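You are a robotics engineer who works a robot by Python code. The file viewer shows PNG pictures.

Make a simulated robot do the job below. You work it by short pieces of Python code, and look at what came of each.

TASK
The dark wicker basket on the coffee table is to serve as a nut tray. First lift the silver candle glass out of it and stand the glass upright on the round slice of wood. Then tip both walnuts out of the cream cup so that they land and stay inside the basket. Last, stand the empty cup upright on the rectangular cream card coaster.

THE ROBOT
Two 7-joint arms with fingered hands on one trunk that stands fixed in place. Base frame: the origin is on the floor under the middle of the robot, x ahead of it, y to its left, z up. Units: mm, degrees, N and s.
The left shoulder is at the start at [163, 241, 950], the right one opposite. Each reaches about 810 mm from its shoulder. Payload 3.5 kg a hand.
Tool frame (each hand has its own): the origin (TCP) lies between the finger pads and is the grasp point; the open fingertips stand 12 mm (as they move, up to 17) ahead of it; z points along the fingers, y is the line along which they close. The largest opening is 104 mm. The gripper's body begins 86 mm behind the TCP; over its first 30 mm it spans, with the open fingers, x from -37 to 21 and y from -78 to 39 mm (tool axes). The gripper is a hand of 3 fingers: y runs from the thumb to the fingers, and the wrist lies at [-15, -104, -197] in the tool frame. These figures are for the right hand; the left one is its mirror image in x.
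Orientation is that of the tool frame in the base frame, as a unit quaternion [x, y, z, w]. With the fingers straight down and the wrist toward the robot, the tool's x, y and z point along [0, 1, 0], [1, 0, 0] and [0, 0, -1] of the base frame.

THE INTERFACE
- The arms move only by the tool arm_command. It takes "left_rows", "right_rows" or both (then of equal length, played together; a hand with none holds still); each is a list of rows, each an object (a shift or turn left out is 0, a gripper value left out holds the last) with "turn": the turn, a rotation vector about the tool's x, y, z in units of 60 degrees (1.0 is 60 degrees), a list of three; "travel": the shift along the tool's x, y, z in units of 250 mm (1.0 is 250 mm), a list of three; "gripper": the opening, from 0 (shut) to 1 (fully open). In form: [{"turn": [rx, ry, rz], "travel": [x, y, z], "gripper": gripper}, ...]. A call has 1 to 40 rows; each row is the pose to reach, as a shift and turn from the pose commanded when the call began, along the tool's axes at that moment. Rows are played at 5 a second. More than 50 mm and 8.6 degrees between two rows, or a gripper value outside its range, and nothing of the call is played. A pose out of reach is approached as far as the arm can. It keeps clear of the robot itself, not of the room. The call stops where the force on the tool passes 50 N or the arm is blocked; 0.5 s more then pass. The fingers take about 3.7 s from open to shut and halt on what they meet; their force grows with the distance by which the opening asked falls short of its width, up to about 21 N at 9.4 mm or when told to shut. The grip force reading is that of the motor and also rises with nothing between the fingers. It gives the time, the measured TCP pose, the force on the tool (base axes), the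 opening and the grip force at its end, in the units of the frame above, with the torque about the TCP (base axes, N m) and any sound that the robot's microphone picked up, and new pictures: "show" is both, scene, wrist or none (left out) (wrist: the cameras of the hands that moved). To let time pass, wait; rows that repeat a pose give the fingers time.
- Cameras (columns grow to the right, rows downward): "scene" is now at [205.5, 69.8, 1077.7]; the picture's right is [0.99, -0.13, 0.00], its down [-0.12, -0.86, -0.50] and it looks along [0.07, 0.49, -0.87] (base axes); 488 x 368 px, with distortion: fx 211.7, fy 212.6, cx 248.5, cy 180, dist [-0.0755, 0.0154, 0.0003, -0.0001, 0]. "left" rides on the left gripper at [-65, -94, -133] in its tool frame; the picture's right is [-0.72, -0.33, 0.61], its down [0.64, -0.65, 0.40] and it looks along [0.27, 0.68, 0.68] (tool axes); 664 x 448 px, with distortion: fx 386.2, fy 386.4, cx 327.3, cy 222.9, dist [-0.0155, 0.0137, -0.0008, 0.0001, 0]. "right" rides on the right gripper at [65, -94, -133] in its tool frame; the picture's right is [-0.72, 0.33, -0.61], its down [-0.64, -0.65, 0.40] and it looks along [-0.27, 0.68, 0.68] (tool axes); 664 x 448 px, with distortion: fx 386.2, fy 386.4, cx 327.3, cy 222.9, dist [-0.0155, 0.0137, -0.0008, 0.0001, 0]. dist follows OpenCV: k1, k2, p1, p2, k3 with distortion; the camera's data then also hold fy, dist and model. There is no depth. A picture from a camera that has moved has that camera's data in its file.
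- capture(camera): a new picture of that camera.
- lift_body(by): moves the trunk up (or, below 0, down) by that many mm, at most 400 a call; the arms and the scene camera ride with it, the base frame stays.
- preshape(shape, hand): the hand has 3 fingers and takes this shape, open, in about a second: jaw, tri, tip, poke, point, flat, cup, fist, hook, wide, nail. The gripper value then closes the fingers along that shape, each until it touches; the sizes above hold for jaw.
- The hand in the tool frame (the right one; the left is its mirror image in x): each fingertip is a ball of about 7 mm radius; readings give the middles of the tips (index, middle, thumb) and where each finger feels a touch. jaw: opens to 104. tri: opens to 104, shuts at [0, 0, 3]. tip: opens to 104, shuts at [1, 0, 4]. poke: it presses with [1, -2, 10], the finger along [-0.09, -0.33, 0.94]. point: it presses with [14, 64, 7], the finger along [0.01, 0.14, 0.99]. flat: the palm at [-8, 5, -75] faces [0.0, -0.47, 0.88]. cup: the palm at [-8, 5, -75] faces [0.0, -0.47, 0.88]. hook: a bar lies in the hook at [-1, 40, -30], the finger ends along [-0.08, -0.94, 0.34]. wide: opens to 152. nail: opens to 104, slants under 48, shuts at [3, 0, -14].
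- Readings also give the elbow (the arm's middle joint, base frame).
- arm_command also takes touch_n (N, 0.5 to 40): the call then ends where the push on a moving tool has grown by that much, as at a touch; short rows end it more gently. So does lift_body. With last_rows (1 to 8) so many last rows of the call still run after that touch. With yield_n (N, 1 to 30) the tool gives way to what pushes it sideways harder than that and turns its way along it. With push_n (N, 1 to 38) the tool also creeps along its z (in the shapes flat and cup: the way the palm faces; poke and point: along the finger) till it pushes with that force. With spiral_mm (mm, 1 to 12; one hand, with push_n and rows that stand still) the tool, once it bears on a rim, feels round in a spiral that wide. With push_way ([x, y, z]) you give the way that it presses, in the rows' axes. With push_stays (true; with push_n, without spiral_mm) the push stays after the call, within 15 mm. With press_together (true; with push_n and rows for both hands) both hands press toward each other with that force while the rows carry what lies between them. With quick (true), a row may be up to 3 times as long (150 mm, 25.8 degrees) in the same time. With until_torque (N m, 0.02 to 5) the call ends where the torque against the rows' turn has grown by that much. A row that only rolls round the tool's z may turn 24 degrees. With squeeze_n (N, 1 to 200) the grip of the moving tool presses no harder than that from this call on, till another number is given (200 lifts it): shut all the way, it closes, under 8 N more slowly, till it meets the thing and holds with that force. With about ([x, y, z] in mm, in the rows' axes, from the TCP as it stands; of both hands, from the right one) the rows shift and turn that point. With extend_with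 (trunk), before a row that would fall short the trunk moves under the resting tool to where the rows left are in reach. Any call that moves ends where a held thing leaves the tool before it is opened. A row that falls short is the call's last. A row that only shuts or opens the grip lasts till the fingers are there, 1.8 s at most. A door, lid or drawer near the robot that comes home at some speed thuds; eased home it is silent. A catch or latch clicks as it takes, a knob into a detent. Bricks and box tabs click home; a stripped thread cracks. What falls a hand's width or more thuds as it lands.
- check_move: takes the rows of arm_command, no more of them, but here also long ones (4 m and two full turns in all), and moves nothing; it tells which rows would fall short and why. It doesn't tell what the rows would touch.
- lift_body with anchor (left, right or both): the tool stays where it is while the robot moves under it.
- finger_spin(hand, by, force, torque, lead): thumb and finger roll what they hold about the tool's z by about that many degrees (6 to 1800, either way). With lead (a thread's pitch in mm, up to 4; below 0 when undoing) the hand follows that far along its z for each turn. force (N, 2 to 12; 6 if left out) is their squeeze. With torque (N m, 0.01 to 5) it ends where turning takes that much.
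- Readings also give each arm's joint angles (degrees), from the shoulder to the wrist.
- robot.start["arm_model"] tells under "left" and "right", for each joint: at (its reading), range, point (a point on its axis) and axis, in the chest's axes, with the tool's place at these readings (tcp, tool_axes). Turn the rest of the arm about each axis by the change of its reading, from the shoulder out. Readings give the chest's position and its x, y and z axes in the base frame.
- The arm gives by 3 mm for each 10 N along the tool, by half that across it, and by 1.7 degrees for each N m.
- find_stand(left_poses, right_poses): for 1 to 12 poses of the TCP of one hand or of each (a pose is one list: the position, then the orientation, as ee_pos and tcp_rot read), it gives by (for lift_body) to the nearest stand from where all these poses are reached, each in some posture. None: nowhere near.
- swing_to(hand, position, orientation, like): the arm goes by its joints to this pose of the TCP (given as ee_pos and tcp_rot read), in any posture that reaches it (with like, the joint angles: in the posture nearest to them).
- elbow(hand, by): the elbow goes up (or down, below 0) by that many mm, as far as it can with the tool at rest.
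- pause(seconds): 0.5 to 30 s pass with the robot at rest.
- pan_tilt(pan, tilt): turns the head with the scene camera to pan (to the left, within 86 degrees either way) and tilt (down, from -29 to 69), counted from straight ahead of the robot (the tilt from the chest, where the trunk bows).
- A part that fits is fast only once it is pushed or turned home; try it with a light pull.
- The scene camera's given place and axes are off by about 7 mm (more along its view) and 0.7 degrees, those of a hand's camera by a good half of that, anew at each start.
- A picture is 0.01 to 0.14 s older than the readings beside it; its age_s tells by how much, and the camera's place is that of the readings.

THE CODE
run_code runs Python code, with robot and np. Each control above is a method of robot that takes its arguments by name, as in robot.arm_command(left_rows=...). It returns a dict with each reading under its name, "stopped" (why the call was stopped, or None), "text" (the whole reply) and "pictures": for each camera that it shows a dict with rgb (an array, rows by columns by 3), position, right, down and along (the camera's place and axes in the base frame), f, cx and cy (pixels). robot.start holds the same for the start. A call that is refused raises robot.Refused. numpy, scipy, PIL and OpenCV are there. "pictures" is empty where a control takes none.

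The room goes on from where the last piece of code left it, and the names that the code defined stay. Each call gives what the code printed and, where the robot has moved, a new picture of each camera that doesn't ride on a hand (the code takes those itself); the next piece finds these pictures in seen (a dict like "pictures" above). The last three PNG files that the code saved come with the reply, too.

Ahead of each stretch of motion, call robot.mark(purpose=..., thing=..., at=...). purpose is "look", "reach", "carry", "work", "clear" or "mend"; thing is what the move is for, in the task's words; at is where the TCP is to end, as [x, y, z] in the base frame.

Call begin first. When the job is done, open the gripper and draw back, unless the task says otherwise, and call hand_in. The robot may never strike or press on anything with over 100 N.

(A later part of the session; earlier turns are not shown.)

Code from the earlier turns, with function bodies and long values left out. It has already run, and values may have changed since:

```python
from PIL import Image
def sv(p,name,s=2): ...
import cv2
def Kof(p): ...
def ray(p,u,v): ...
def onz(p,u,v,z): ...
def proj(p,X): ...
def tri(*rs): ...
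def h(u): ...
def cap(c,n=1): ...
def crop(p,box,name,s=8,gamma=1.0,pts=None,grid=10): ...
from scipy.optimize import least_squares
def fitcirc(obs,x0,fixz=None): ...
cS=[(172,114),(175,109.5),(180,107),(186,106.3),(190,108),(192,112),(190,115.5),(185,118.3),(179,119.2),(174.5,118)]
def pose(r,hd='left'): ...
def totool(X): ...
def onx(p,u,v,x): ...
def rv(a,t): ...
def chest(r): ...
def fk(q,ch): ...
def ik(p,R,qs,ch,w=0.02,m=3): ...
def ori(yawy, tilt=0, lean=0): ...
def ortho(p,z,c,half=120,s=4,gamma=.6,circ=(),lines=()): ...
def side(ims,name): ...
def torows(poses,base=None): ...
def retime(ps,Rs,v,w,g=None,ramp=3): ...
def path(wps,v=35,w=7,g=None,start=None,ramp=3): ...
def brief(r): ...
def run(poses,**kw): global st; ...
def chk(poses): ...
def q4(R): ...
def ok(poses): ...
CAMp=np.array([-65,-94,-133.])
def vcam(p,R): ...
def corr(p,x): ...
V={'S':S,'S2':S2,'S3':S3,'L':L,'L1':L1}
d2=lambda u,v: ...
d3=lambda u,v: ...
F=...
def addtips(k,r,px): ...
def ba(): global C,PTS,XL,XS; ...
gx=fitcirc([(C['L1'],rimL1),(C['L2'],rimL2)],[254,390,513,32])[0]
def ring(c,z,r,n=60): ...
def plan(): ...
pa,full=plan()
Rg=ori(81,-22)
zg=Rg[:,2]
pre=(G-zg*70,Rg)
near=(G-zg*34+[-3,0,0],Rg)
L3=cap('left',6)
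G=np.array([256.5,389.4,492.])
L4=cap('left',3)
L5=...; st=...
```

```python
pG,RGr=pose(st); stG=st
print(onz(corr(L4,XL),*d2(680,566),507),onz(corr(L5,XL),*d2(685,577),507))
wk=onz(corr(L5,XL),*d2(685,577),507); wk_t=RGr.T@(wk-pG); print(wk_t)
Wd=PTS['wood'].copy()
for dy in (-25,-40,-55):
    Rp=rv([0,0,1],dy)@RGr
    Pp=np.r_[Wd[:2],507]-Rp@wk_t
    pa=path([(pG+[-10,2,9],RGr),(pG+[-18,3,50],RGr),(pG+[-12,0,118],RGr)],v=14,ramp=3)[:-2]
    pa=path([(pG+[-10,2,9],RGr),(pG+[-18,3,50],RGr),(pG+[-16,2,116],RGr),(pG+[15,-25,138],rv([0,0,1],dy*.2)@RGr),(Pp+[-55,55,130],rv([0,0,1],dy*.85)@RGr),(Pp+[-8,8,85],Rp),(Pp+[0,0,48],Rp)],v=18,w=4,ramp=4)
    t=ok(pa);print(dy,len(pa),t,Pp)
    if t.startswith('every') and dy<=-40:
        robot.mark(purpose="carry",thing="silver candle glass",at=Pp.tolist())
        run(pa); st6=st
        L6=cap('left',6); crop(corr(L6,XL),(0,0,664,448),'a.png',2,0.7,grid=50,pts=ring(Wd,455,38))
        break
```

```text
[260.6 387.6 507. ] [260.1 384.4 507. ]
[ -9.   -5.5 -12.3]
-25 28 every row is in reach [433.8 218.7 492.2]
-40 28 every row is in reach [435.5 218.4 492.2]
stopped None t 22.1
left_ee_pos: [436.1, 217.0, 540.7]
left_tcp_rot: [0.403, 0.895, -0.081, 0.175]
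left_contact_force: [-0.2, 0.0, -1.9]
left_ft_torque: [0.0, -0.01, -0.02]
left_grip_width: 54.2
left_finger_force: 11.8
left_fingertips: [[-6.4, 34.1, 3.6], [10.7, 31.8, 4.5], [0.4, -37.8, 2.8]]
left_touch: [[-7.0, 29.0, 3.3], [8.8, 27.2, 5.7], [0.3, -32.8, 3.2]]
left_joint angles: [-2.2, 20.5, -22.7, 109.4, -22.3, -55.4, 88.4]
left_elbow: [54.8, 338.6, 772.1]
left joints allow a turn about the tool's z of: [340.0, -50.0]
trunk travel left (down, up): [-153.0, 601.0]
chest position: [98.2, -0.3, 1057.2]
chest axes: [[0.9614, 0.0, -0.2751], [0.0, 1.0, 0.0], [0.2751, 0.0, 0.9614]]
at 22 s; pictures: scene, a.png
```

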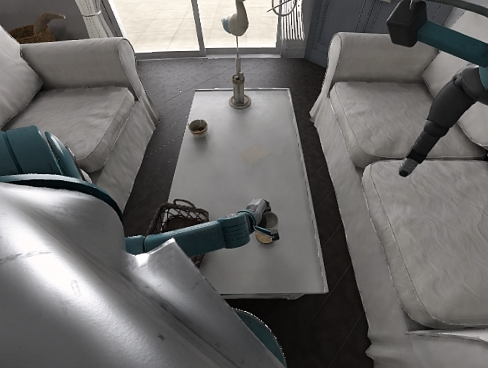

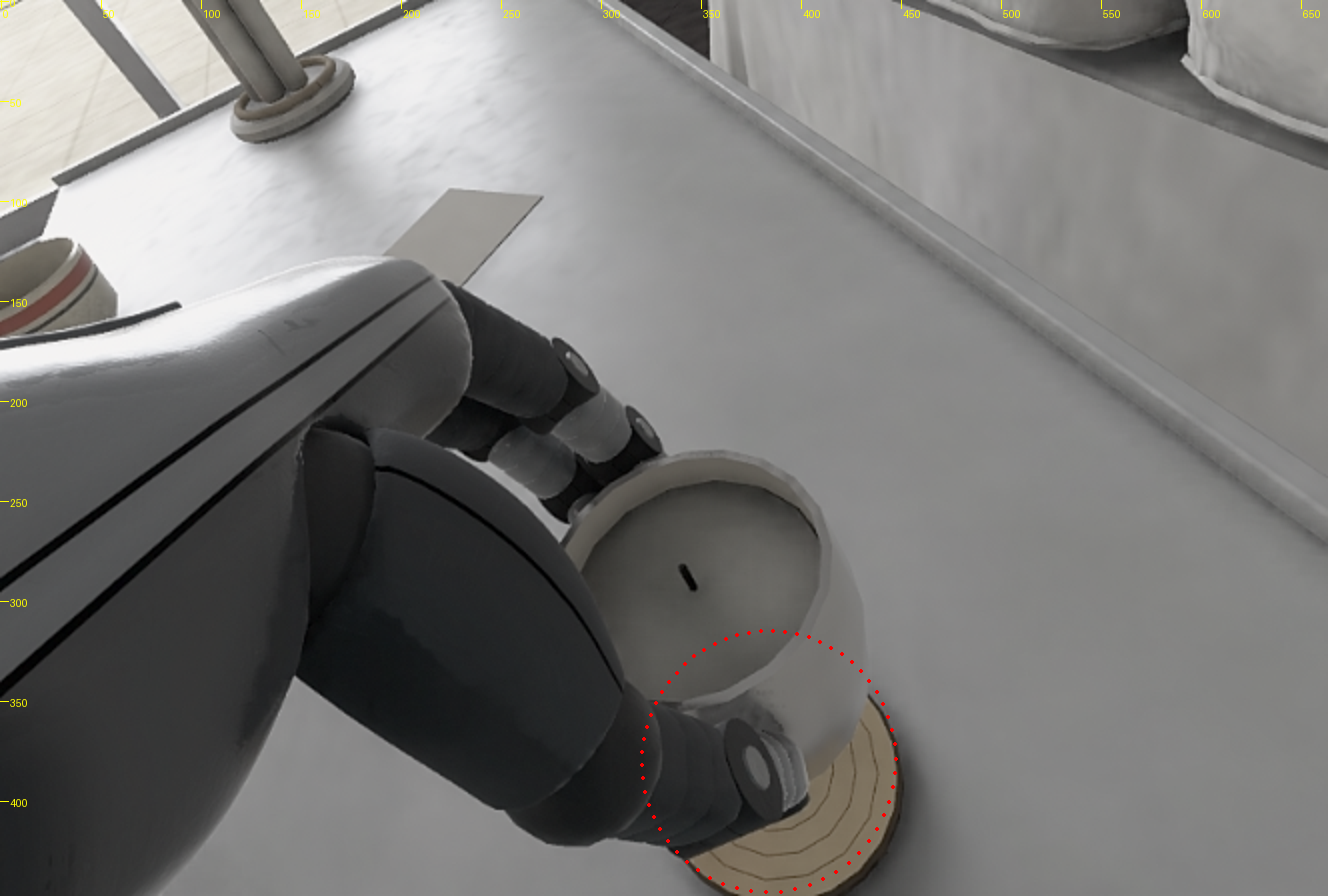

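```python
c6=corr(L6,XL)
print('handle',tri(ray(corr(L4,XL),*d2(505,35)),ray(corr(L3,XL),*d2(645,150)),ray(C['L2'],*d2(735,385))))
w6=[d2(*x) for x in[(870,700),(890,735),(897,775),(893,815),(873,855),(840,885),(725,890),(692,865)]]
w1=[d2(*x) for x in[(1215,370),(1228,340),(1265,319),(1300,315),(1228,402),(1265,425),(1310,434)]]
w0=[(642.5,251),(646,240),(653,233),(662,228.5),(645,262),(652,270.5),(662,275.5)]
wf=fitcirc([(c6,w6),(C['L1'],w1),(C['L'],w0)],[434,212,455,38]);print(wf)
Wd=wf[0][:3]; Pp=np.r_[Wd[:2],507]-Rp@(wk_t+[0.5,1.5,0]);print(Pp)
run(path([(Pp+[0,0,16],Rp)],v=12,ramp=2))
run(path([(Pp+[0,0,-12],Rp)],v=2.5,ramp=1),touch_n=2.5)
L7=cap('left',3); crop(corr(L7,XL),(0,0,664,448),'a.png',2,0.7,grid=50,pts=np.r_[ring(Wd,Wd[2],wf[0][3]),ring(Wd,st['left_ee_pos'][2]+19.5,30)])
```

```text
handle (array([283.3, 442. , 593.8]), [1.1, 0.4, 1.1])
(array([431.3, 210. , 453.3,  36.8]), array([-1.2, -0.3,  0.1,  0.8,  1. ,  0.9, -0. , -0.7,  1.1,  1.5,  0.9,
       -1.3,  0.9, -0.2, -1.5, -0.8, -0.5, -0.1,  0. , -0.3,  0.3, -0.6]))
[432.2 215.1 492.4]
stopped None t 23.2
left_ee_pos: [433.3, 214.5, 507.5]
left_tcp_rot: [0.412, 0.89, -0.083, 0.175]
left_contact_force: [-0.1, -0.7, -1.1]
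left_ft_torque: [0.01, 0.03, 0.0]
left_grip_width: 54.2
left_finger_force: 12.0
left_fingertips: [[-6.4, 34.1, 3.6], [10.7, 31.8, 4.5], [0.4, -37.8, 2.8]]
left_touch: [[-6.0, 28.9, 3.8], [8.9, 27.9, 5.4], [0.3, -32.7, 2.9]]
left_joint angles: [-1.8, 18.8, -22.9, 101.9, -25.1, -48.8, 90.3]
left_elbow: [54.5, 326.7, 768.9]
left joints allow a turn about the tool's z of: [330.0, -50.0]
trunk travel left (down, up): [-153.0, 601.0]
chest position: [98.2, -0.2, 1057.2]
chest axes: [[0.9614, 0.0, -0.275], [0.0, 1.0, -0.0001], [0.275, 0.0001, 0.9614]]
stopped stopped in row 7 (left hand): the force on the tool changed by as much as was asked; the commanded pose now lies on the row's line, as far along as the tool got t 25.2
left_ee_pos: [433.9, 216.7, 495.0]
left_tcp_rot: [0.408, 0.893, -0.08, 0.171]
left_contact_force: [1.2, 0.1, -1.3]
left_ft_torque: [0.05, -0.04, -0.01]
left_grip_width: 54.1
left_finger_force: 12.9
left_fingertips: [[-5.8, 33.2, 4.4], [10.7, 31.8, 4.5], [0.4, -37.8, 2.8]]
left_touch: [[-6.2, 29.6, 3.3], [9.3, 27.1, 4.7], [0.5, -33.0, 3.0]]
left_joint angles: [-1.2, 18.4, -23.4, 99.1, -26.4, -47.7, 92.0]
left_elbow: [57.5, 325.9, 765.5]
left joints allow a turn about the tool's z of: [330.0, -50.0]
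trunk travel left (down, up): [-153.0, 602.0]
chest position: [98.1, -0.3, 1057.0]
chest axes: [[0.9614, 0.0, -0.2751], [0.0, 1.0, 0.0], [0.2751, 0.0, 0.9614]]
stopped in row 7 (left hand): the force on the tool changed by as much as was asked; the commanded pose now lies on the row's line, as far along as the tool got
at 25 s; pictures: scene, a.png
```

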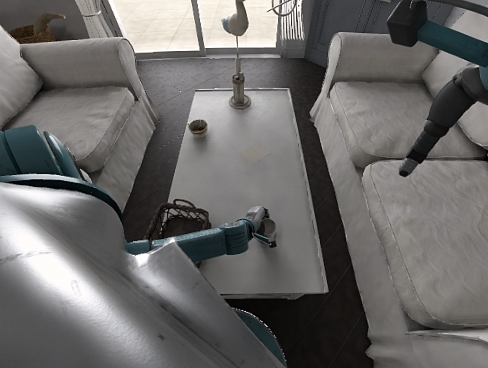

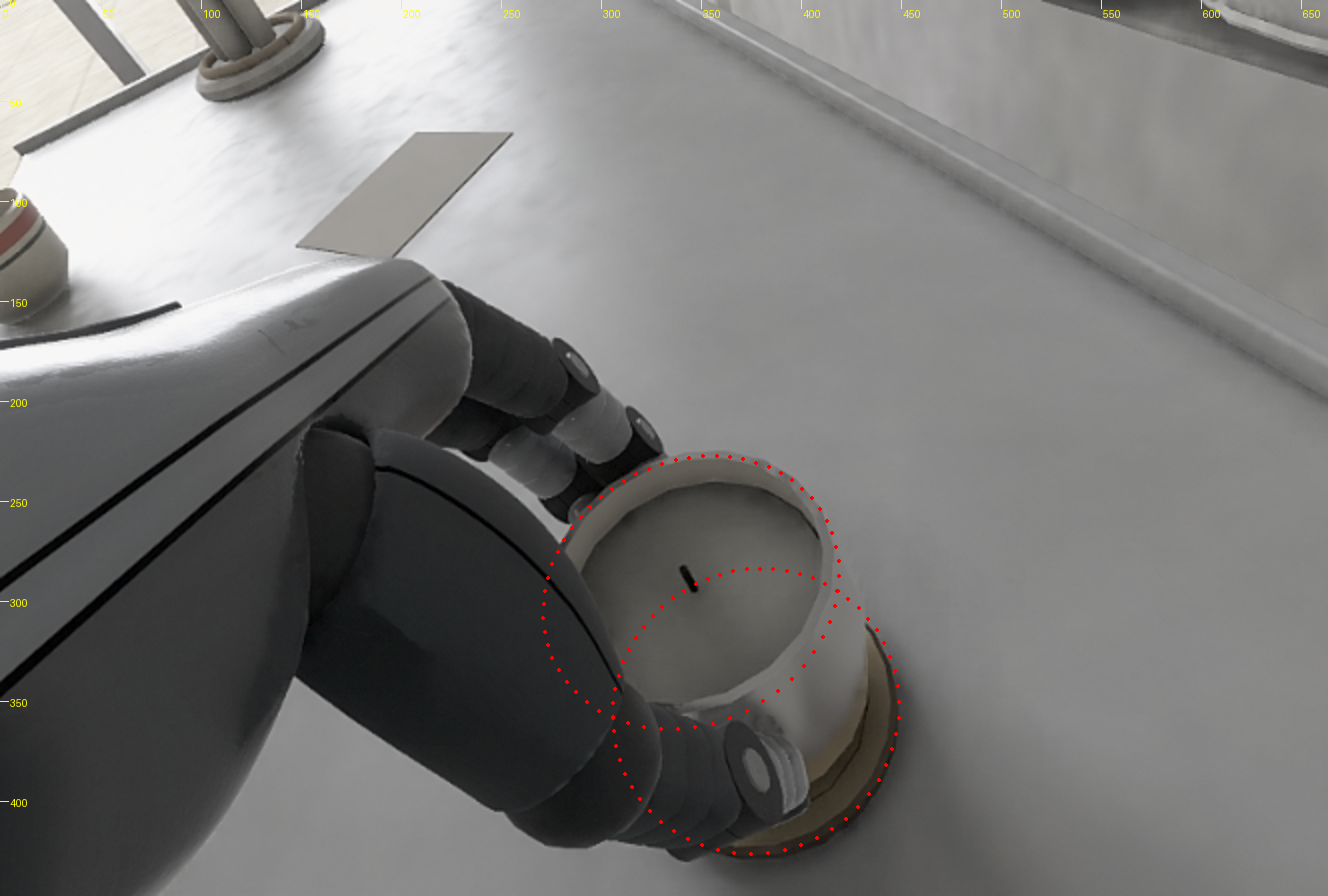

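```python
p,R=pose(st)
run([(p+[0,0,-1.2],R)]*3)
cL2=[(340,23),(343,15),(352,8),(362,3.5),(343,28),(352,30),(365,28),(378,23),(390,16),(398,7)]
cL6=[d2(*x) for x in[(5,261),(30,245),(60,236),(80,243),(68,270),(40,295),(5,316)]]
cf=fitcirc([(C['L2'],cL2),(c6,cL6),(C['S2'],cS)],[575,780,515,43]);print(cf)
cx=cf[0]
print('handle',tri(ray(C['L2'],336,25),ray(C['S3'],*d3(565,372)),ray(C['S'],*d2(611,163))))
S3c=C['S3']
ims=[]
crop(C['S'],(295,72,335,112),'a.png',16,0.9,pts=ring(cx,cx[2],cx[3],30));crop(S3c,(178,108,218,148),'b.png',16,0.9,pts=ring(cx,cx[2],cx[3],30))
side([Image.open('a.png'),Image.open('b.png')],'a.png')
crop(C['L2'],(325,0,415,70),'b.png',10,0.8,pts=np.r_[ring(cx,cx[2],cx[3]),ring(cx,447,24),ring(cx,470,38)])
```

```text
stopped None t 25.9
left_ee_pos: [434.1, 216.7, 494.6]
left_tcp_rot: [0.408, 0.893, -0.079, 0.171]
left_contact_force: [-0.1, -0.2, 0.9]
left_mean force: [-0.51, -0.2, 1.05]
left_ft_torque: [0.06, -0.06, -0.01]
left_grip_width: 54.1
left_finger_force: 12.1
left_fingertips: [[-5.8, 33.2, 4.4], [10.7, 31.8, 4.5], [0.4, -37.8, 2.8]]
left_touch: [[-6.7, 28.9, 3.8], [8.6, 26.7, 5.2], [-0.3, -32.7, 3.3]]
left_joint angles: [-1.1, 18.3, -23.4, 99.0, -26.6, -47.5, 92.0]
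left_elbow: [57.5, 325.9, 765.5]
left joints allow a turn about the tool's z of: [330.0, -50.0]
trunk travel left (down, up): [-153.0, 602.0]
chest position: [98.0, -0.4, 1057.1]
chest axes: [[0.9614, 0.0, -0.275], [0.0, 1.0, 0.0001], [0.275, -0.0001, 0.9614]]
(array([588.3, 807.5, 494.3,  46.5]), array([-1.1,  5.2,  7.5,  6.2, -3.6, -5. , -6.1, -6.7, -4.4, -0.5,  0.7,
        4. , -0.5, -0. ,  7.1, 10.4, 10.4, -1.5, -4.9, -5.5, -4.2, -5.4,
       -3.1, -1. ,  0.2,  1.2,  0.6]))
handle (array([563.8, 860.2, 486.1]), [1.6, 1.8, 1.9])
at 26 s; pictures: scene, a.png, b.png
```

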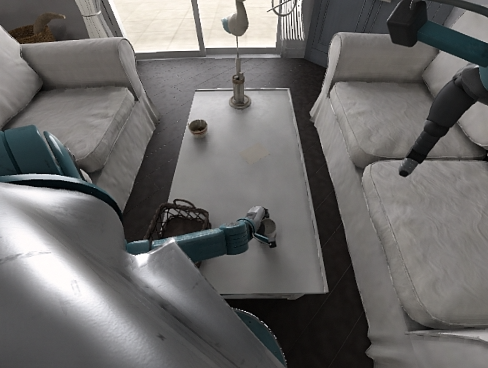

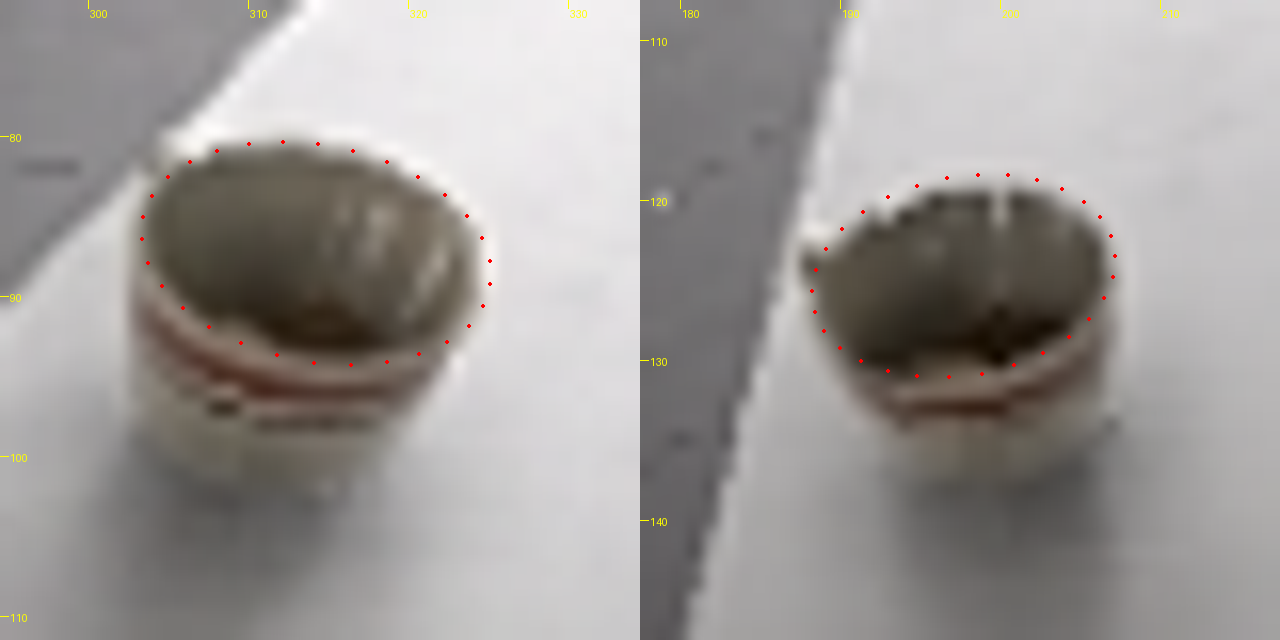

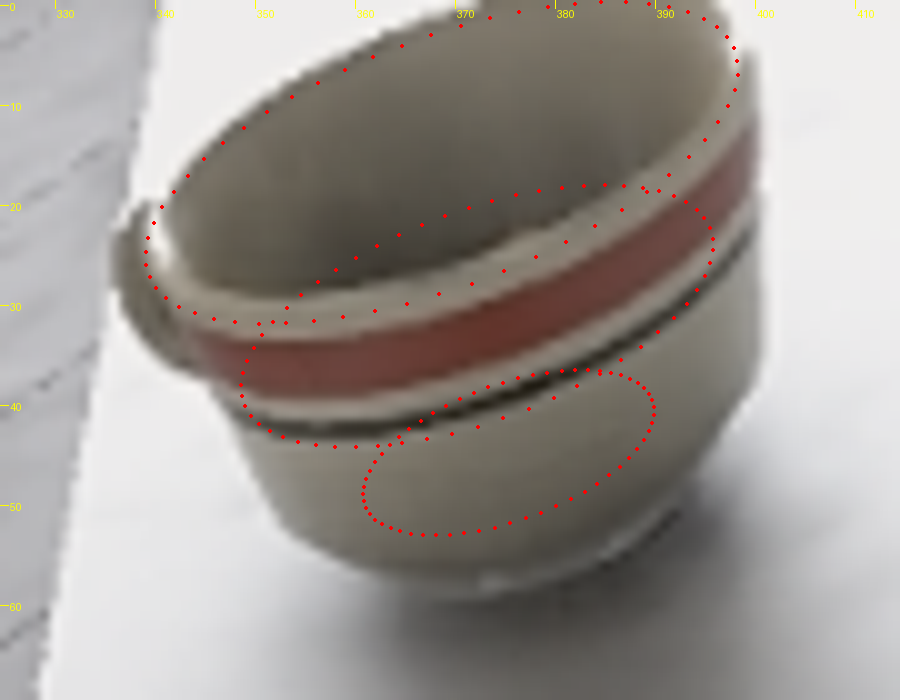

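```python
p,R=pose(st); up=(p-R[:,2]*25+[0,0,40],R)
Rc=ori(-3,50)
mid=(np.array([505,620,605.]),ori(0,42))
pb=path([(up[0]+[15,90,50],ori(32,-10)),mid],start=up,g=1.0,v=40,w=7)
print(ok(path([up])+pb))
robot.mark(purpose="clear",thing="silver candle glass",at=up[0].tolist())
run([(p,R,0.8)]+path([up],v=18,ramp=2,g=0.8))
L8=cap('left',3); crop(corr(L8,XL),(0,0,664,448),'a.png',2,0.7,grid=50,pts=np.r_[ring(Wd,Wd[2],wf[0][3]),ring(Wd,514.5,30)])
q=np.array(st['left_joint angles']);CH=chest(st)
for w in pb:
    q,e=ik(w[0],w[1],q,CH);print(w[0],q,round(e,1),fk(q,CH)[2][3],w[0]+w[1]@CAMp)
```

```text
every row is in reach
stopped None t 28.6
left_ee_pos: [425.8, 225.6, 558.2]
left_tcp_rot: [0.408, 0.893, -0.078, 0.171]
left_contact_force: [0.0, -0.2, -0.5]
left_ft_torque: [0.03, 0.01, -0.03]
left_grip_width: 85.2
left_finger_force: 0.1
left_fingertips: [[-5.2, 48.3, 4.2], [10.7, 48.7, 4.4], [0.6, -49.6, 2.5]]
left_joint angles: [-5.0, 22.3, -21.2, 114.9, -20.7, -57.6, 86.3]
left_elbow: [40.2, 344.1, 778.4]
left joints allow a turn about the tool's z of: [340.0, -50.0]
trunk travel left (down, up): [-153.0, 602.0]
chest position: [98.2, -0.3, 1057.0]
chest axes: [[0.9614, 0.0, -0.2752], [0.0, 1.0, 0.0], [0.2752, 0.0, 0.9614]]
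[429.7 233.8 565.1] [ -3.8  24.4 -20.7 116.4 -17.6 -59.8  84.1] 0.0 [ 48.3 355.2 779.9] [366.8 162.4 712.4]
[432.9 253.7 580. ] [ -2.8  28.6 -19.4 119.2 -12.5 -63.1  80.6] 0.0 [ 56.4 376.  787.6] [371.5 179.  726.3]
[438.1 285.  600.1] [ -1.1  35.  -17.1 122.   -4.7 -66.9  75.8] 0.0 [ 69.8 406.4 802.6] [378.6 205.1 744.5]
[444.2 320.  607.8] [  0.6  41.1 -15.3 121.1   1.7 -67.5  71.1] 0.0 [ 82.7 432.7 820.1] [386.  233.5 748.8]
[450.2 352.9 607.8] [  2.1  45.3 -15.2 118.6   3.6 -66.7  67. ] 0.0 [ 92.  449.2 833.6] [390.6 256.5 741.7]
[456.4 385.9 607.8] [  3.5  49.1 -15.6 115.7   5.  -65.2  62.8] 0.0 [100.5 463.2 847. ] [394.6 280.4 733.6]
[462.7 419.  607.7] [  5.   52.5 -16.4 112.3   5.7 -63.2  58.6] 0.0 [108.3 474.5 859.6] [398.1 305.4 724.7]
[469.2 452.1 607.6] [  6.7  55.3 -17.6 108.4   6.  -60.8  54.2] 0.0 [115.7 483.3 870.7] [401.1 331.6 715.1]
[475.9 485.4 607.3] [  8.6  57.6 -19.1 104.    5.7 -57.9  49.6] 0.0 [122.6 489.8 879.8] [403.7 359.  704.9]
[482.9 518.9 607. ] [ 10.8  59.2 -20.9  99.2   4.8 -54.6  45. ] 0.0 [129.4 494.1 886.6] [405.9 387.7 694.3]
[490.  552.4 606.5] [ 13.3  60.2 -23.   93.7   3.5 -50.7  40.4] 0.0 [136.4 496.4 890.9] [407.8 417.9 683.2]
[497.4 586.1 605.8] [ 16.2  60.6 -25.1  87.4   1.6 -46.3  35.7] 0.0 [143.9 496.8 892.6] [409.4 449.5 671.8]
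[502.4 608.7 605.3] [ 18.3  60.4 -26.6  82.8   0.  -43.   32.7] 0.0 [149.6 496.  892.4] [410.5 471.5 664.2]
[505. 620. 605.] [ 19.5  60.2 -27.4  80.3  -0.9 -41.2  31.2] 0.0 [152.7 495.3 891.8] [411.  482.7 660.3]
at 29 s; pictures: scene, a.png
```

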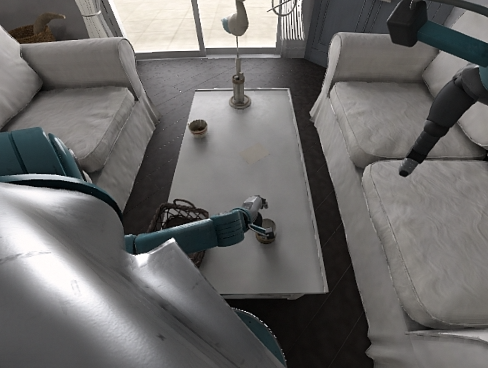

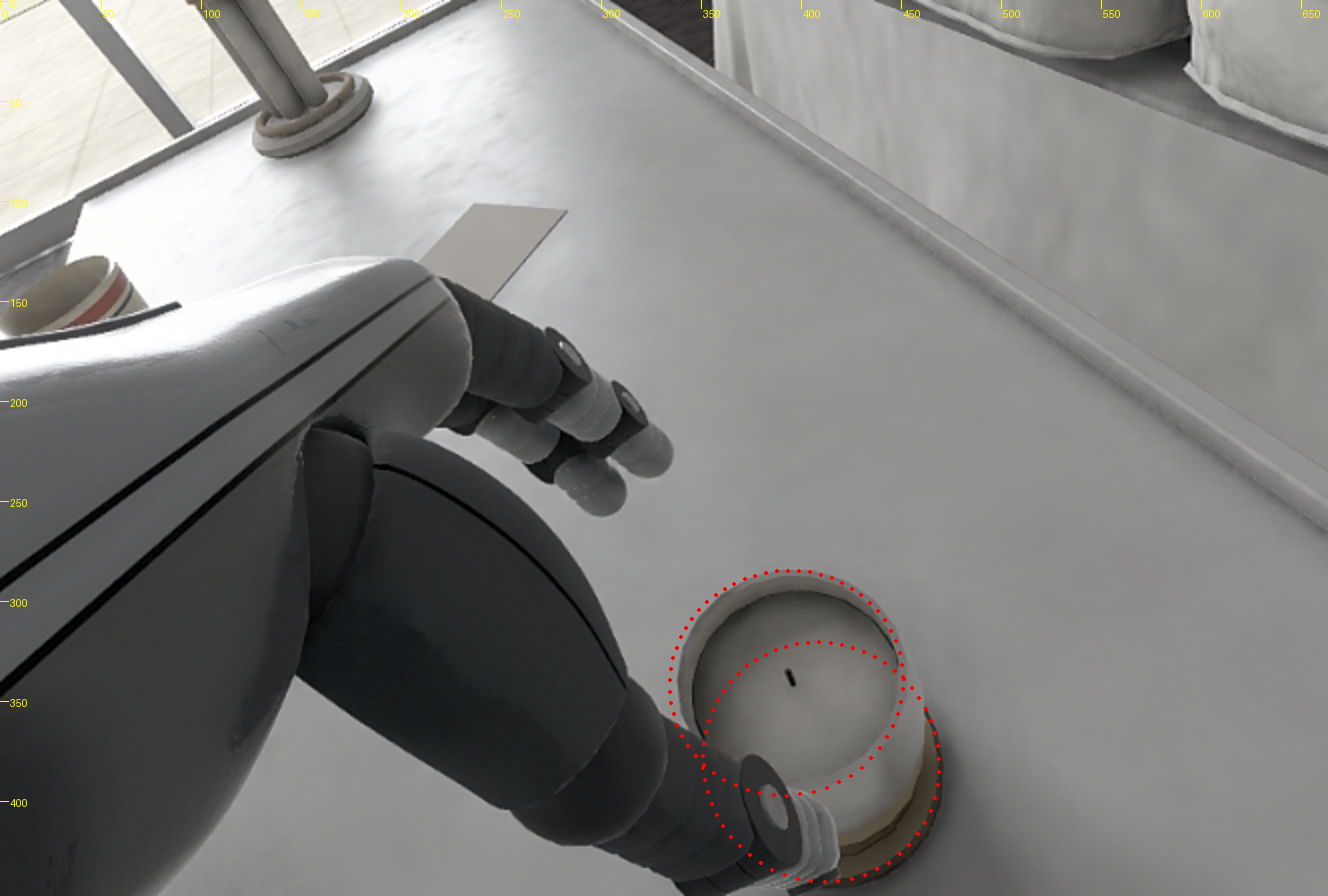

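```python
for o in [(-3,50),(-3,40),(10,45),(111,-55),(138,-50)]:
    print(o,ok([mid,(np.array([585,797,485.]),ori(*o))])[:230])
robot.mark(purpose="reach",thing="cream cup",at=[585,797,485])
mid=(np.array([515,640,610.]),ori(0,38))
pb=path([(up[0]+[15,90,50],ori(32,-10)),mid],g=1.0,v=40,w=7)
print(ok(pb))
run(pb)
st=robot.lift_body(by=-153,anchor='left'); brief(st); CH=chest(st); st9=st
print(st['right_ee_pos'])
L9=cap('left',6); crop(corr(L9,XL),(0,0,664,448),'a.png',2,0.8,grid=50)
S9=cap('scene',6); sv(S9,'b.png',3)
```

```text
(-3, 50) left hand would fall short: row 2 (row 2: the arm is stretched; short by 121.0 mm and 4.0 degrees; the last pose is in reach with the trunk moved by -150.0 mm; with extend_with the robot looks for a place from which the rows are i
(-3, 40) left hand would fall short: row 2 (row 2: the arm is stretched; short by 122.0 mm and 2.0 degrees; no clear posture reaches the last pose from here; with extend_with the robot looks for a place from which the rows are in reach)
(10, 45) left hand would fall short: row 2 (row 2: the arm is stretched; short by 122.0 mm and 5.0 degrees; the last pose is in reach with the trunk moved by -150.0 mm; with extend_with the robot looks for a place from which the rows are i
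(111, -55) left hand would fall short: row 2 (row 2: the arm is stretched; short by 120.0 mm and 72.0 degrees; the last pose is in reach with the trunk moved by -150.0 mm; with extend_with the robot looks for a place from which the rows are 
(138, -50) left hand would fall short: row 2 (row 2: the arm is stretched; short by 121.0 mm and 81.0 degrees; no clear posture reaches the last pose from here; with extend_with the robot looks for a place from which the rows are in reach)
every row is in reach
stopped None t 31.9
left_ee_pos: [514.7, 637.7, 608.6]
left_tcp_rot: [0.668, 0.67, 0.229, -0.228]
left_contact_force: [0.8, 0.5, -0.3]
left_ft_torque: [0.0, -0.01, -0.04]
left_grip_width: 103.1
left_finger_force: 0.0
left_fingertips: [[-5.9, 53.8, 4.2], [11.5, 59.0, 4.6], [-0.4, -60.4, 2.6]]
left_joint angles: [22.8, 60.9, -27.4, 74.4, 8.9, -35.3, 24.6]
left_elbow: [161.1, 497.0, 899.5]
left joints allow a turn about the tool's z of: [80.0, -110.0]
trunk travel left (down, up): [-153.0, 602.0]
chest position: [97.9, -0.3, 1057.6]
chest axes: [[0.9616, 0.0, -0.2745], [0.0, 1.0, 0.0], [0.2745, 0.0, 0.9616]]
stopped None t 34.9
left_ee_pos: [515.1, 639.2, 609.2]
left_tcp_rot: [0.669, 0.668, 0.232, -0.228]
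left_contact_force: [0.3, -0.6, 0.5]
left_ft_torque: [0.01, -0.02, 0.03]
left_grip_width: 103.1
left_finger_force: 0.1
left_fingertips: [[-5.9, 53.8, 4.2], [11.5, 59.0, 4.6], [-0.4, -60.4, 2.6]]
left_joint angles: [16.9, 112.3, -36.9, 108.9, 8.4, -34.5, 75.4]
left_elbow: [230.7, 524.1, 991.2]
trunk travel left (down, up): [0.0, 754.0]
chest position: [169.5, 0.9, 906.3]
chest axes: [[0.8812, 0.0, -0.4728], [0.0, 1.0, 0.0], [0.4728, 0.0, 0.8812]]
[502.6, 30.5, 831.4]
at 35 s; pictures: scene, a.png, b.png
```

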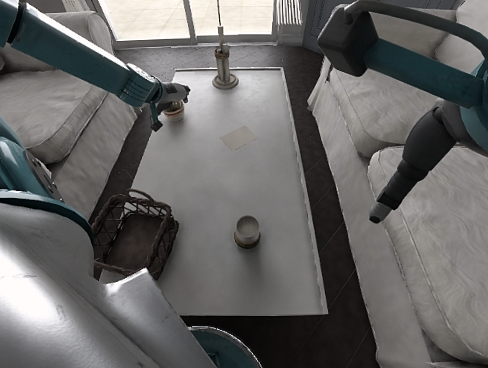

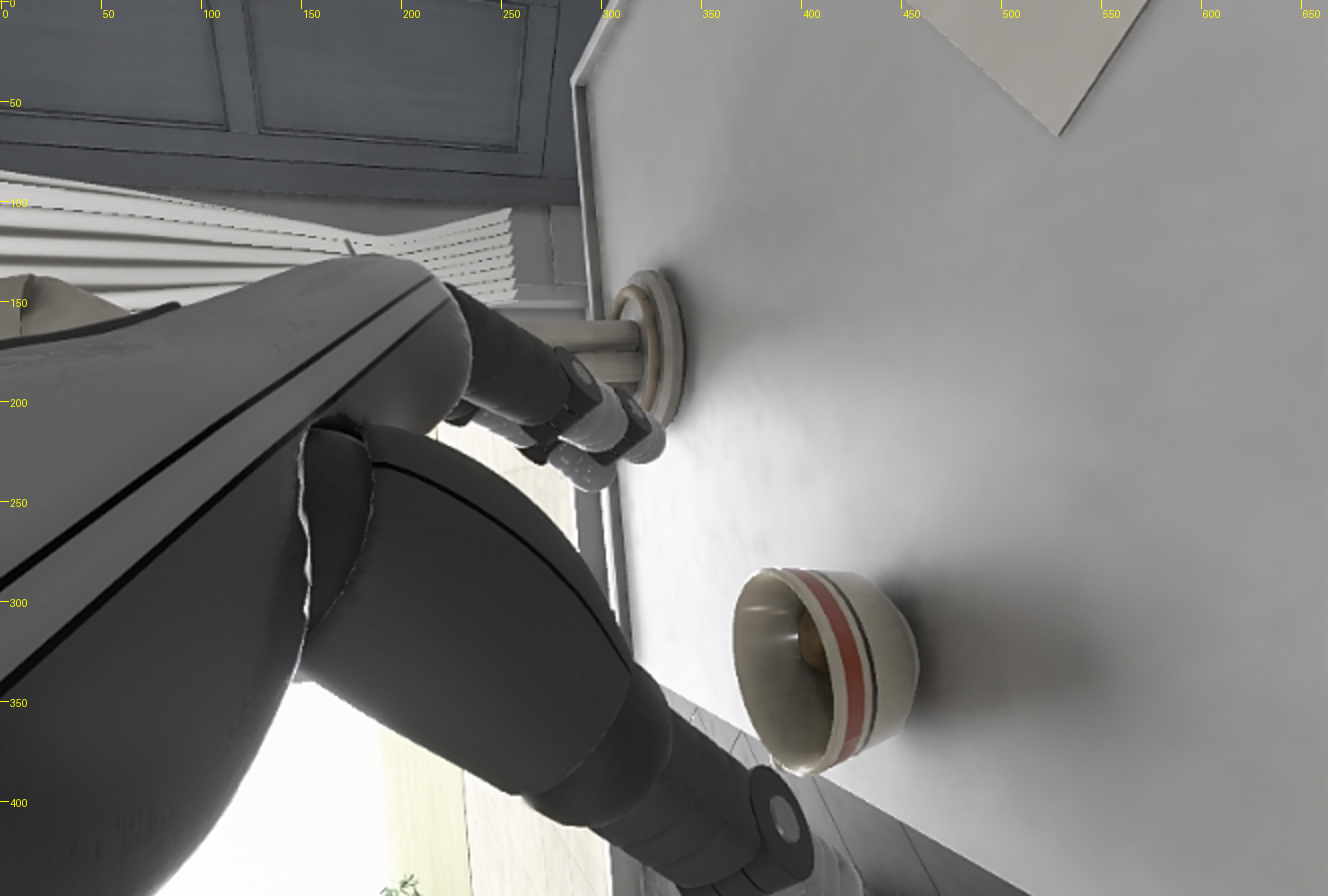

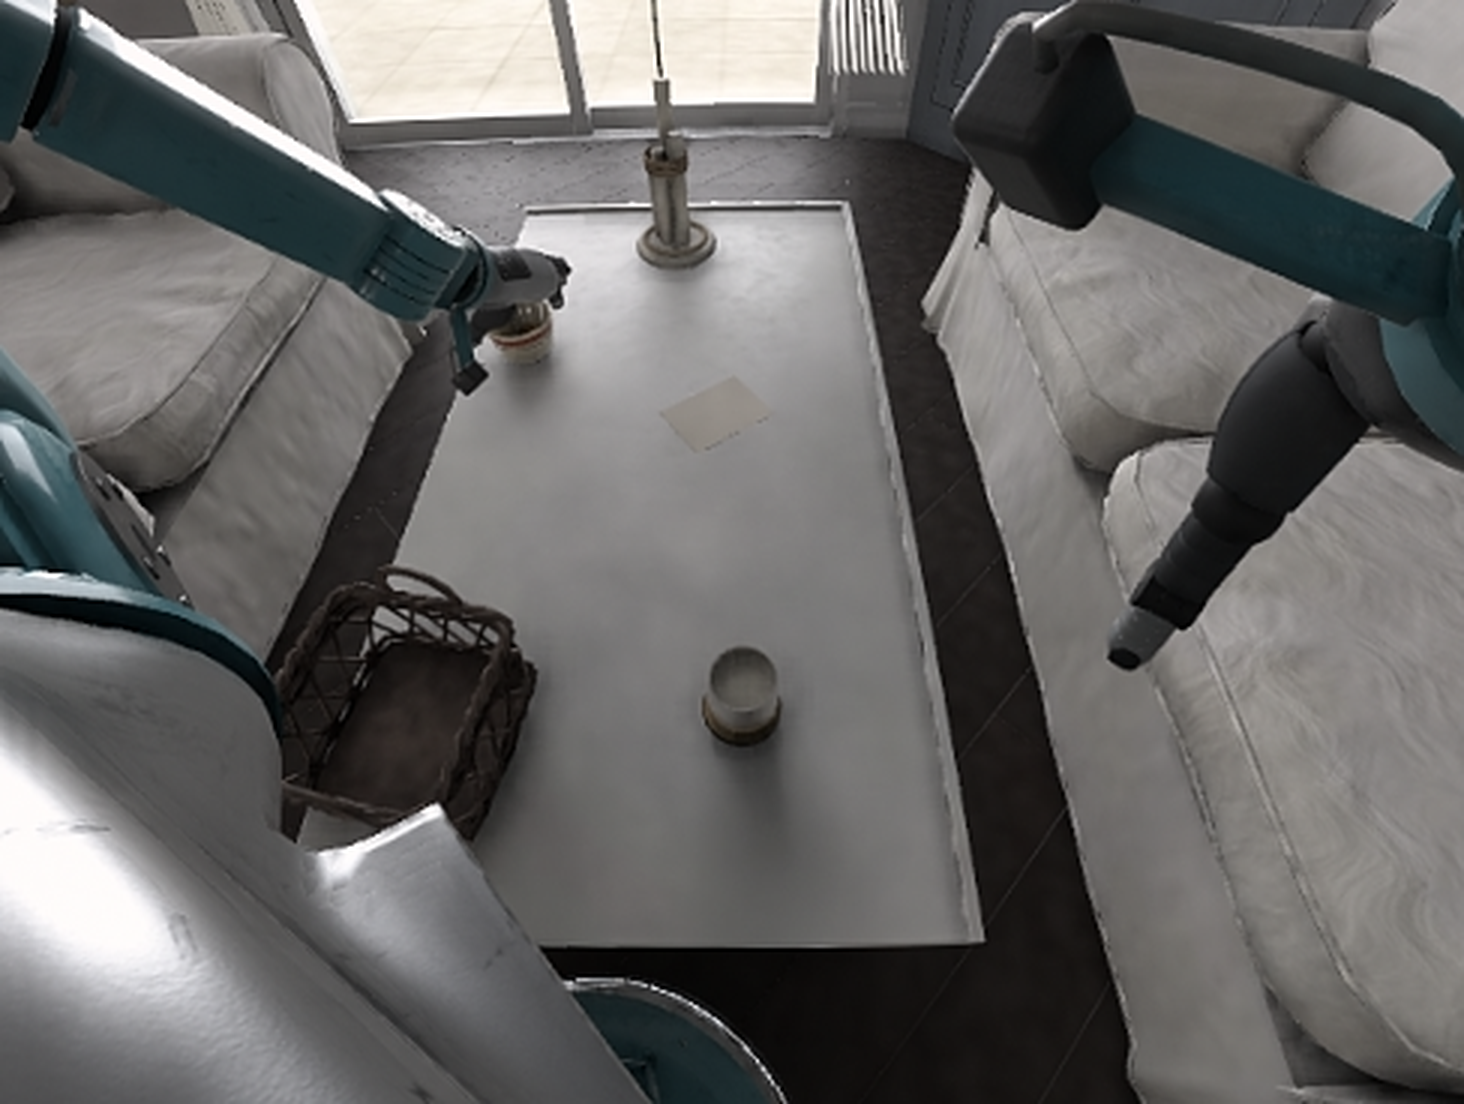

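```python
V.update(L3=L3,L4=L4,L6=L6,L7=L7,L8=L8,L9=L9,S9=S9)
F['wick'].update(L3=(388.3,296),L4=d2(680,566));F['bc'].update(L3=(511,185.5),L4=d2(953,299));F['br'].update(L3=(523,223),L4=d2(972,383));F['x1'].update(L3=(411.5,236.5),L4=d2(755,434))
F['c0'].update(L7=d2(296,246),S9=d3(658,413));F['c1'].update(L6=d2(449,188),L7=d2(416,131),L8=d2(476,203),L9=d2(1059,136),S9=d3(733,375));F['c2'].update(L6=d2(543,197),L7=d2(513,132),L8=d2(568,209),S9=d3(774,413));F['c3'].update(S9=d3(696,452))
F['tc'].update(L9=d2(571,80),S9=d3(848,202))
F['hd']={'L4':d2(505,35),'L3':d2(645,150),'L2':d2(735,385)}
ba()
crop(C['L9'],(350,270,480,400),'a.png',9,0.8)
crop(C['S9'],(80,175,195,295),'b.png',9,0.6)
```

```text
[5.0, -1.27, 9.42, -0.27, -0.42, -0.04] [-1.74, -1.78, 1.47, -0.16, -0.42, -0.75] rms 10.988960989877622 max 112.56367877302215
{'c0': array([631. , 567.7, 441.6]), 'c1': array([752.1, 553. , 438.6]), 'c2': array([737.2, 462.5, 439.4]), 'c3': array([619.9, 479.9, 441. ]), 'wood': array([435.7, 213.3, 447.9]), 'wick': array([261. , 389.8, 505.1]), 'bc': array([321.8, 377.6, 545.2]), 'bh': array([315.4, 378.4, 547.2]), 'tc': array([1198.8,  726.5,  458.3]), 'x1': array([294.8, 419.1, 493.3]), 'x2': array([274.5, 447.9, 493.3]), 'x3': array([312.3, 380.7, 492.8]), 'br': array([311.8, 361.7, 544.2]), 'hd': array([283.1, 441.9, 593.5])}
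at 35 s; pictures: a.png, b.png
```

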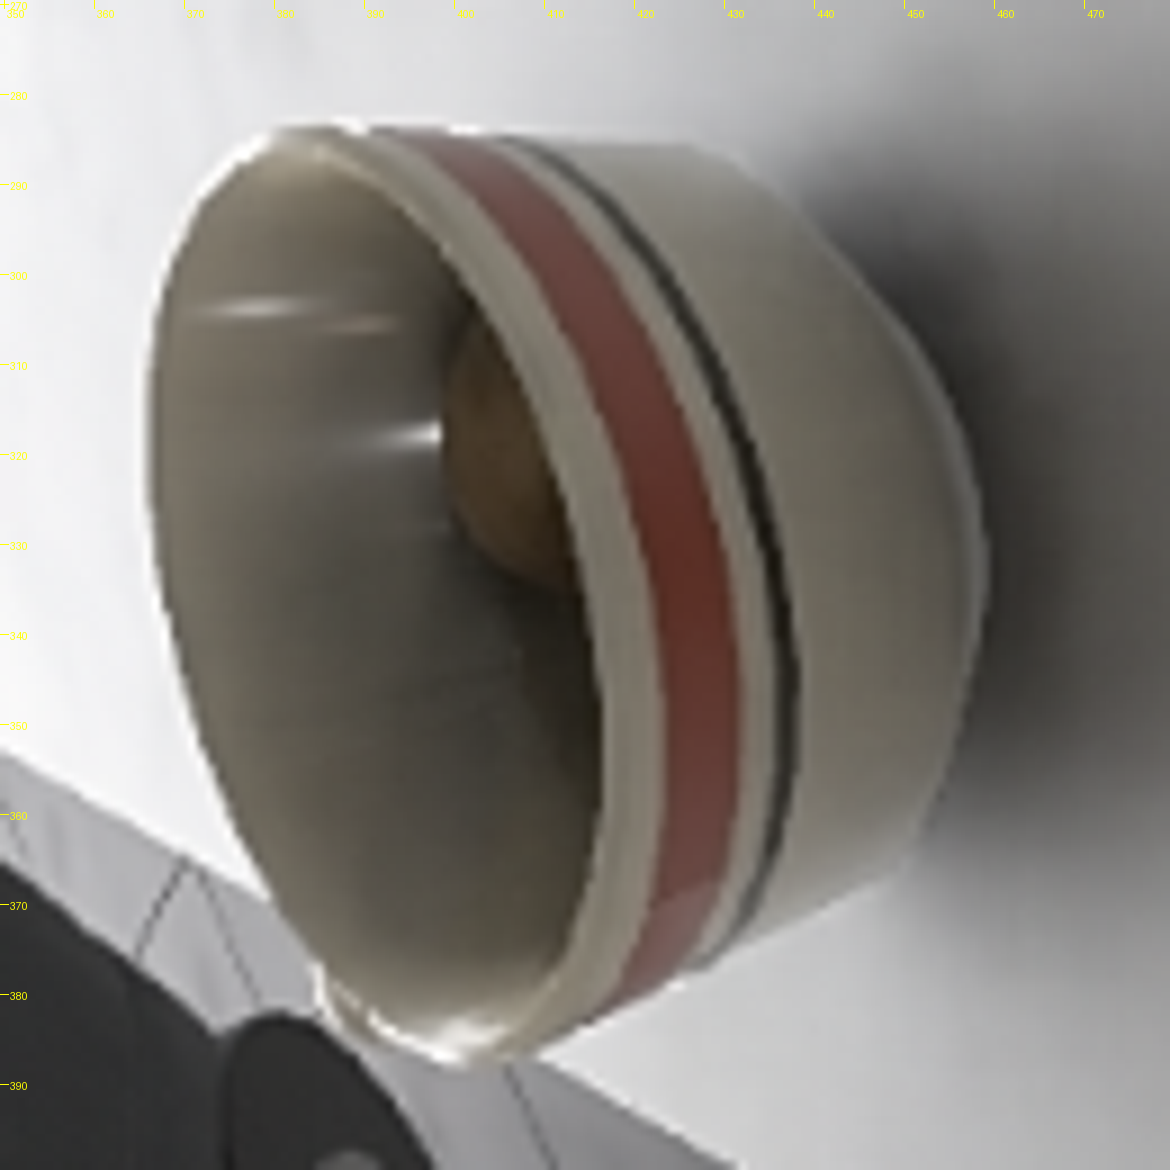

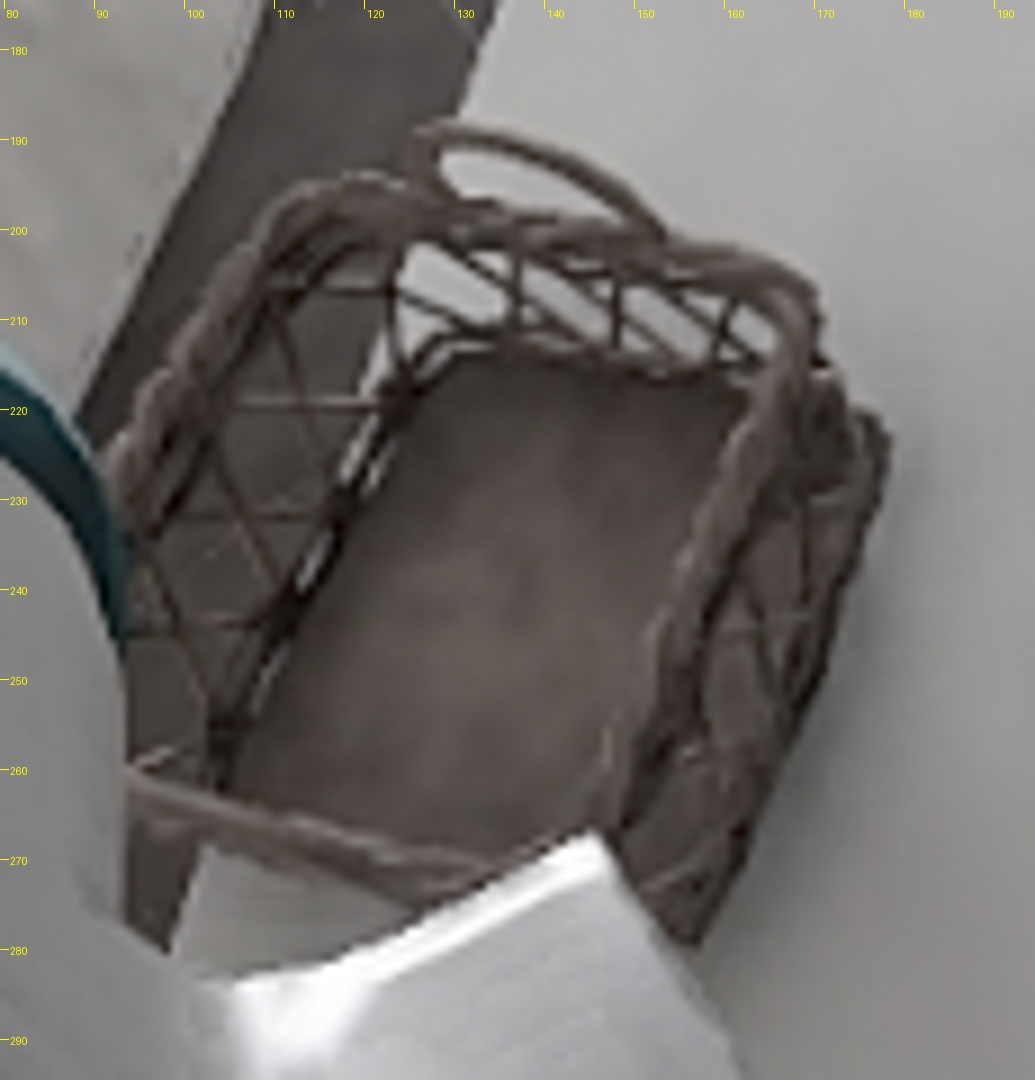

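```python
F['c0']['L9']=F['c1'].pop('L9')
ba()
for n in F:
    print(n,{k:np.round(proj(C[k],PTS[n])[0]-u,1).tolist() for k,u in F[n].items() if np.abs(proj(C[k],PTS[n])[0]-u).max()>1.5})
def fitpx(obs,x0,fixz=None):
    def f(x):
        z=x[2] if fixz is None else fixz;r=[]
        for p,pts in obs:
            c=proj(p,ring(x,z,x[3],180)).astype(np.float32)
            r+=[cv2.pointPolygonTest(c,(float(u),float(v)),True) for u,v in pts]
        return r
    s=least_squares(f,x0,diff_step=1e-3);return s.x,np.round(s.fun,1)
cL9=[(366,315),(367,302),(371,291),(378,285),(385,284.5),(393,289),(401,298),(409,311),(414.5,326),(417.5,342),(418,358),(415,374),(409,384.5),(401,387),(392,383),(381,371),(373,355),(368,337)]
cL2=[(339,23),(342,15.5),(351.5,8),(362,3.3),(342,28.5),(352,30.3),(365,28.7),(378,23.5),(390,16.5),(398.5,7)]
cL8=[d2(*x) for x in[(0,318),(18,291),(55,266),(92,255),(112,262),(104,290),(65,322),(20,336)]]
cf=fitpx([(C['L9'],cL9),(C['L2'],cL2),(C['L8'],cL8),(C['S2'],cS)],[580,790,505,45]);print(cf)
for z in (495,500,505,510,515): print(z,fitpx([(C['L9'],cL9)],cf[0],z)[0])
cx=cf[0]
silC=[(410,284.5),(426,285.5),(434,289),(441,296),(450,306),(456,316),(459,327),(459.3,335),(457,349),(453,360),(448,368),(437,373),(425,379)]
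for z in range(500,440,-5): print(z,round(min(np.linalg.norm(onz(C['L9'],u,v,z)[:2]-cx[:2]) for u,v in silC),1),end='; ')
print()
for o in [(-3,50),(-3,56),(5,52),(-10,56),(5,45)]:
    for d in (0,6,12):
        print(o,d,ok([(np.r_[cx[:2]+[0,d],cx[2]-20],ori(*o))])[:110])
```

```text
[3.2, -0.68, 8.82, -0.29, -0.19, 0.22] [-2.44, -0.48, 1.13, 0.2, -0.16, -0.49] rms 0.8716884519342968 max 3.505328782172756
{'c0': array([631.2, 563.8, 443.5]), 'c1': array([750.4, 546.1, 443.2]), 'c2': array([735.9, 457.8, 442.7]), 'c3': array([619.4, 476.5, 443.2]), 'wood': array([434.8, 211.5, 448.1]), 'wick': array([260.9, 389.7, 505. ]), 'bc': array([321.7, 377.1, 544.9]), 'bh': array([315.3, 377.9, 546.9]), 'tc': array([1208.3,  724.3,  453.9]), 'x1': array([295. , 418.8, 493.1]), 'x2': array([274.9, 447.6, 493.6]), 'x3': array([312.2, 380.2, 492.9]), 'br': array([311.6, 361.2, 543.8]), 'hd': array([283.1, 441.4, 593.6])}
c0 {}
c1 {'L2': [-1.5, 0.0]}
c2 {}
c3 {}
wood {}
wick {'L4': [-0.1, -1.6]}
bc {}
bh {'L': [0.2, -1.6]}
tc {}
x1 {'L4': [-2.3, 0.1]}
x2 {}
x3 {}
br {}
hd {'L4': [2.1, -0.5], 'L2': [-0.3, 2.5]}
(array([583.2, 795.5, 500. ,  46.2]), array([ 0.4, -0.1, -0.4, -0.1, -0.1,  0.1,  0.2, -0.6, -0.8, -0.6, -0.4,
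        0. , -0.1,  0.6,  1.1,  0.7,  0.5,  0.5, -1.1, -2. , -1.7, -0.9,
       -0.2,  0.6,  0.5,  1.2,  1.4,  1.4,  0.5, -2. , -1.5,  0.6,  0.8,
       -3. , -2.8,  0.8,  0.5,  0.4,  0.2,  0. ,  0.5,  0.8,  0.7,  0.6,
        0.5,  0.6]))
495 [587.7 802.9 500.   47.3]
500 [583.1 794.6 500.   46. ]
505 [578.5 786.4 500.1  44.7]
510 [573.9 778.2 503.2  43.4]
515 [569.3 769.9 500.   42.1]
500 58.4; 495 53.3; 490 49.1; 485 46.0; 480 44.3; 475 43.7; 470 42.4; 465 41.7; 460 41.7; 455 39.4; 450 34.7; 445 30.3; 
(-3, 50) 0 every row is in reach
(-3, 50) 6 every row is in reach
(-3, 50) 12 left hand would fall short: row 1 (row 1: the arm is stretched; short by 9.0 mm and 0.0 degrees; no clear post
(-3, 56) 0 every row is in reach
(-3, 56) 6 every row is in reach
(-3, 56) 12 left hand would fall short: row 1 (row 1: the arm is stretched; short by 4.0 mm and 0.0 degrees; another postu
(5, 52) 0 every row is in reach
(5, 52) 6 every row is in reach
(5, 52) 12 left hand would fall short: row 1 (row 1: the arm is stretched; short by 6.0 mm and 0.0 degrees; no clear post
(-10, 56) 0 every row is in reach
(-10, 56) 6 every row is in reach
(-10, 56) 12 left hand would fall short: row 1 (row 1: the arm is stretched; short by 6.0 mm and 1.0 degrees; no clear post
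(5, 45) 0 every row is in reach
(5, 45) 6 left hand would fall short: row 1 (row 1: the arm is stretched; short by 7.0 mm and 0.0 degrees; another postu
(5, 45) 12 left hand would fall short: row 1 (row 1: the arm is stretched; short by 11.0 mm and 0.0 degrees; no clear pos
at 35 s; pictures: scene
```

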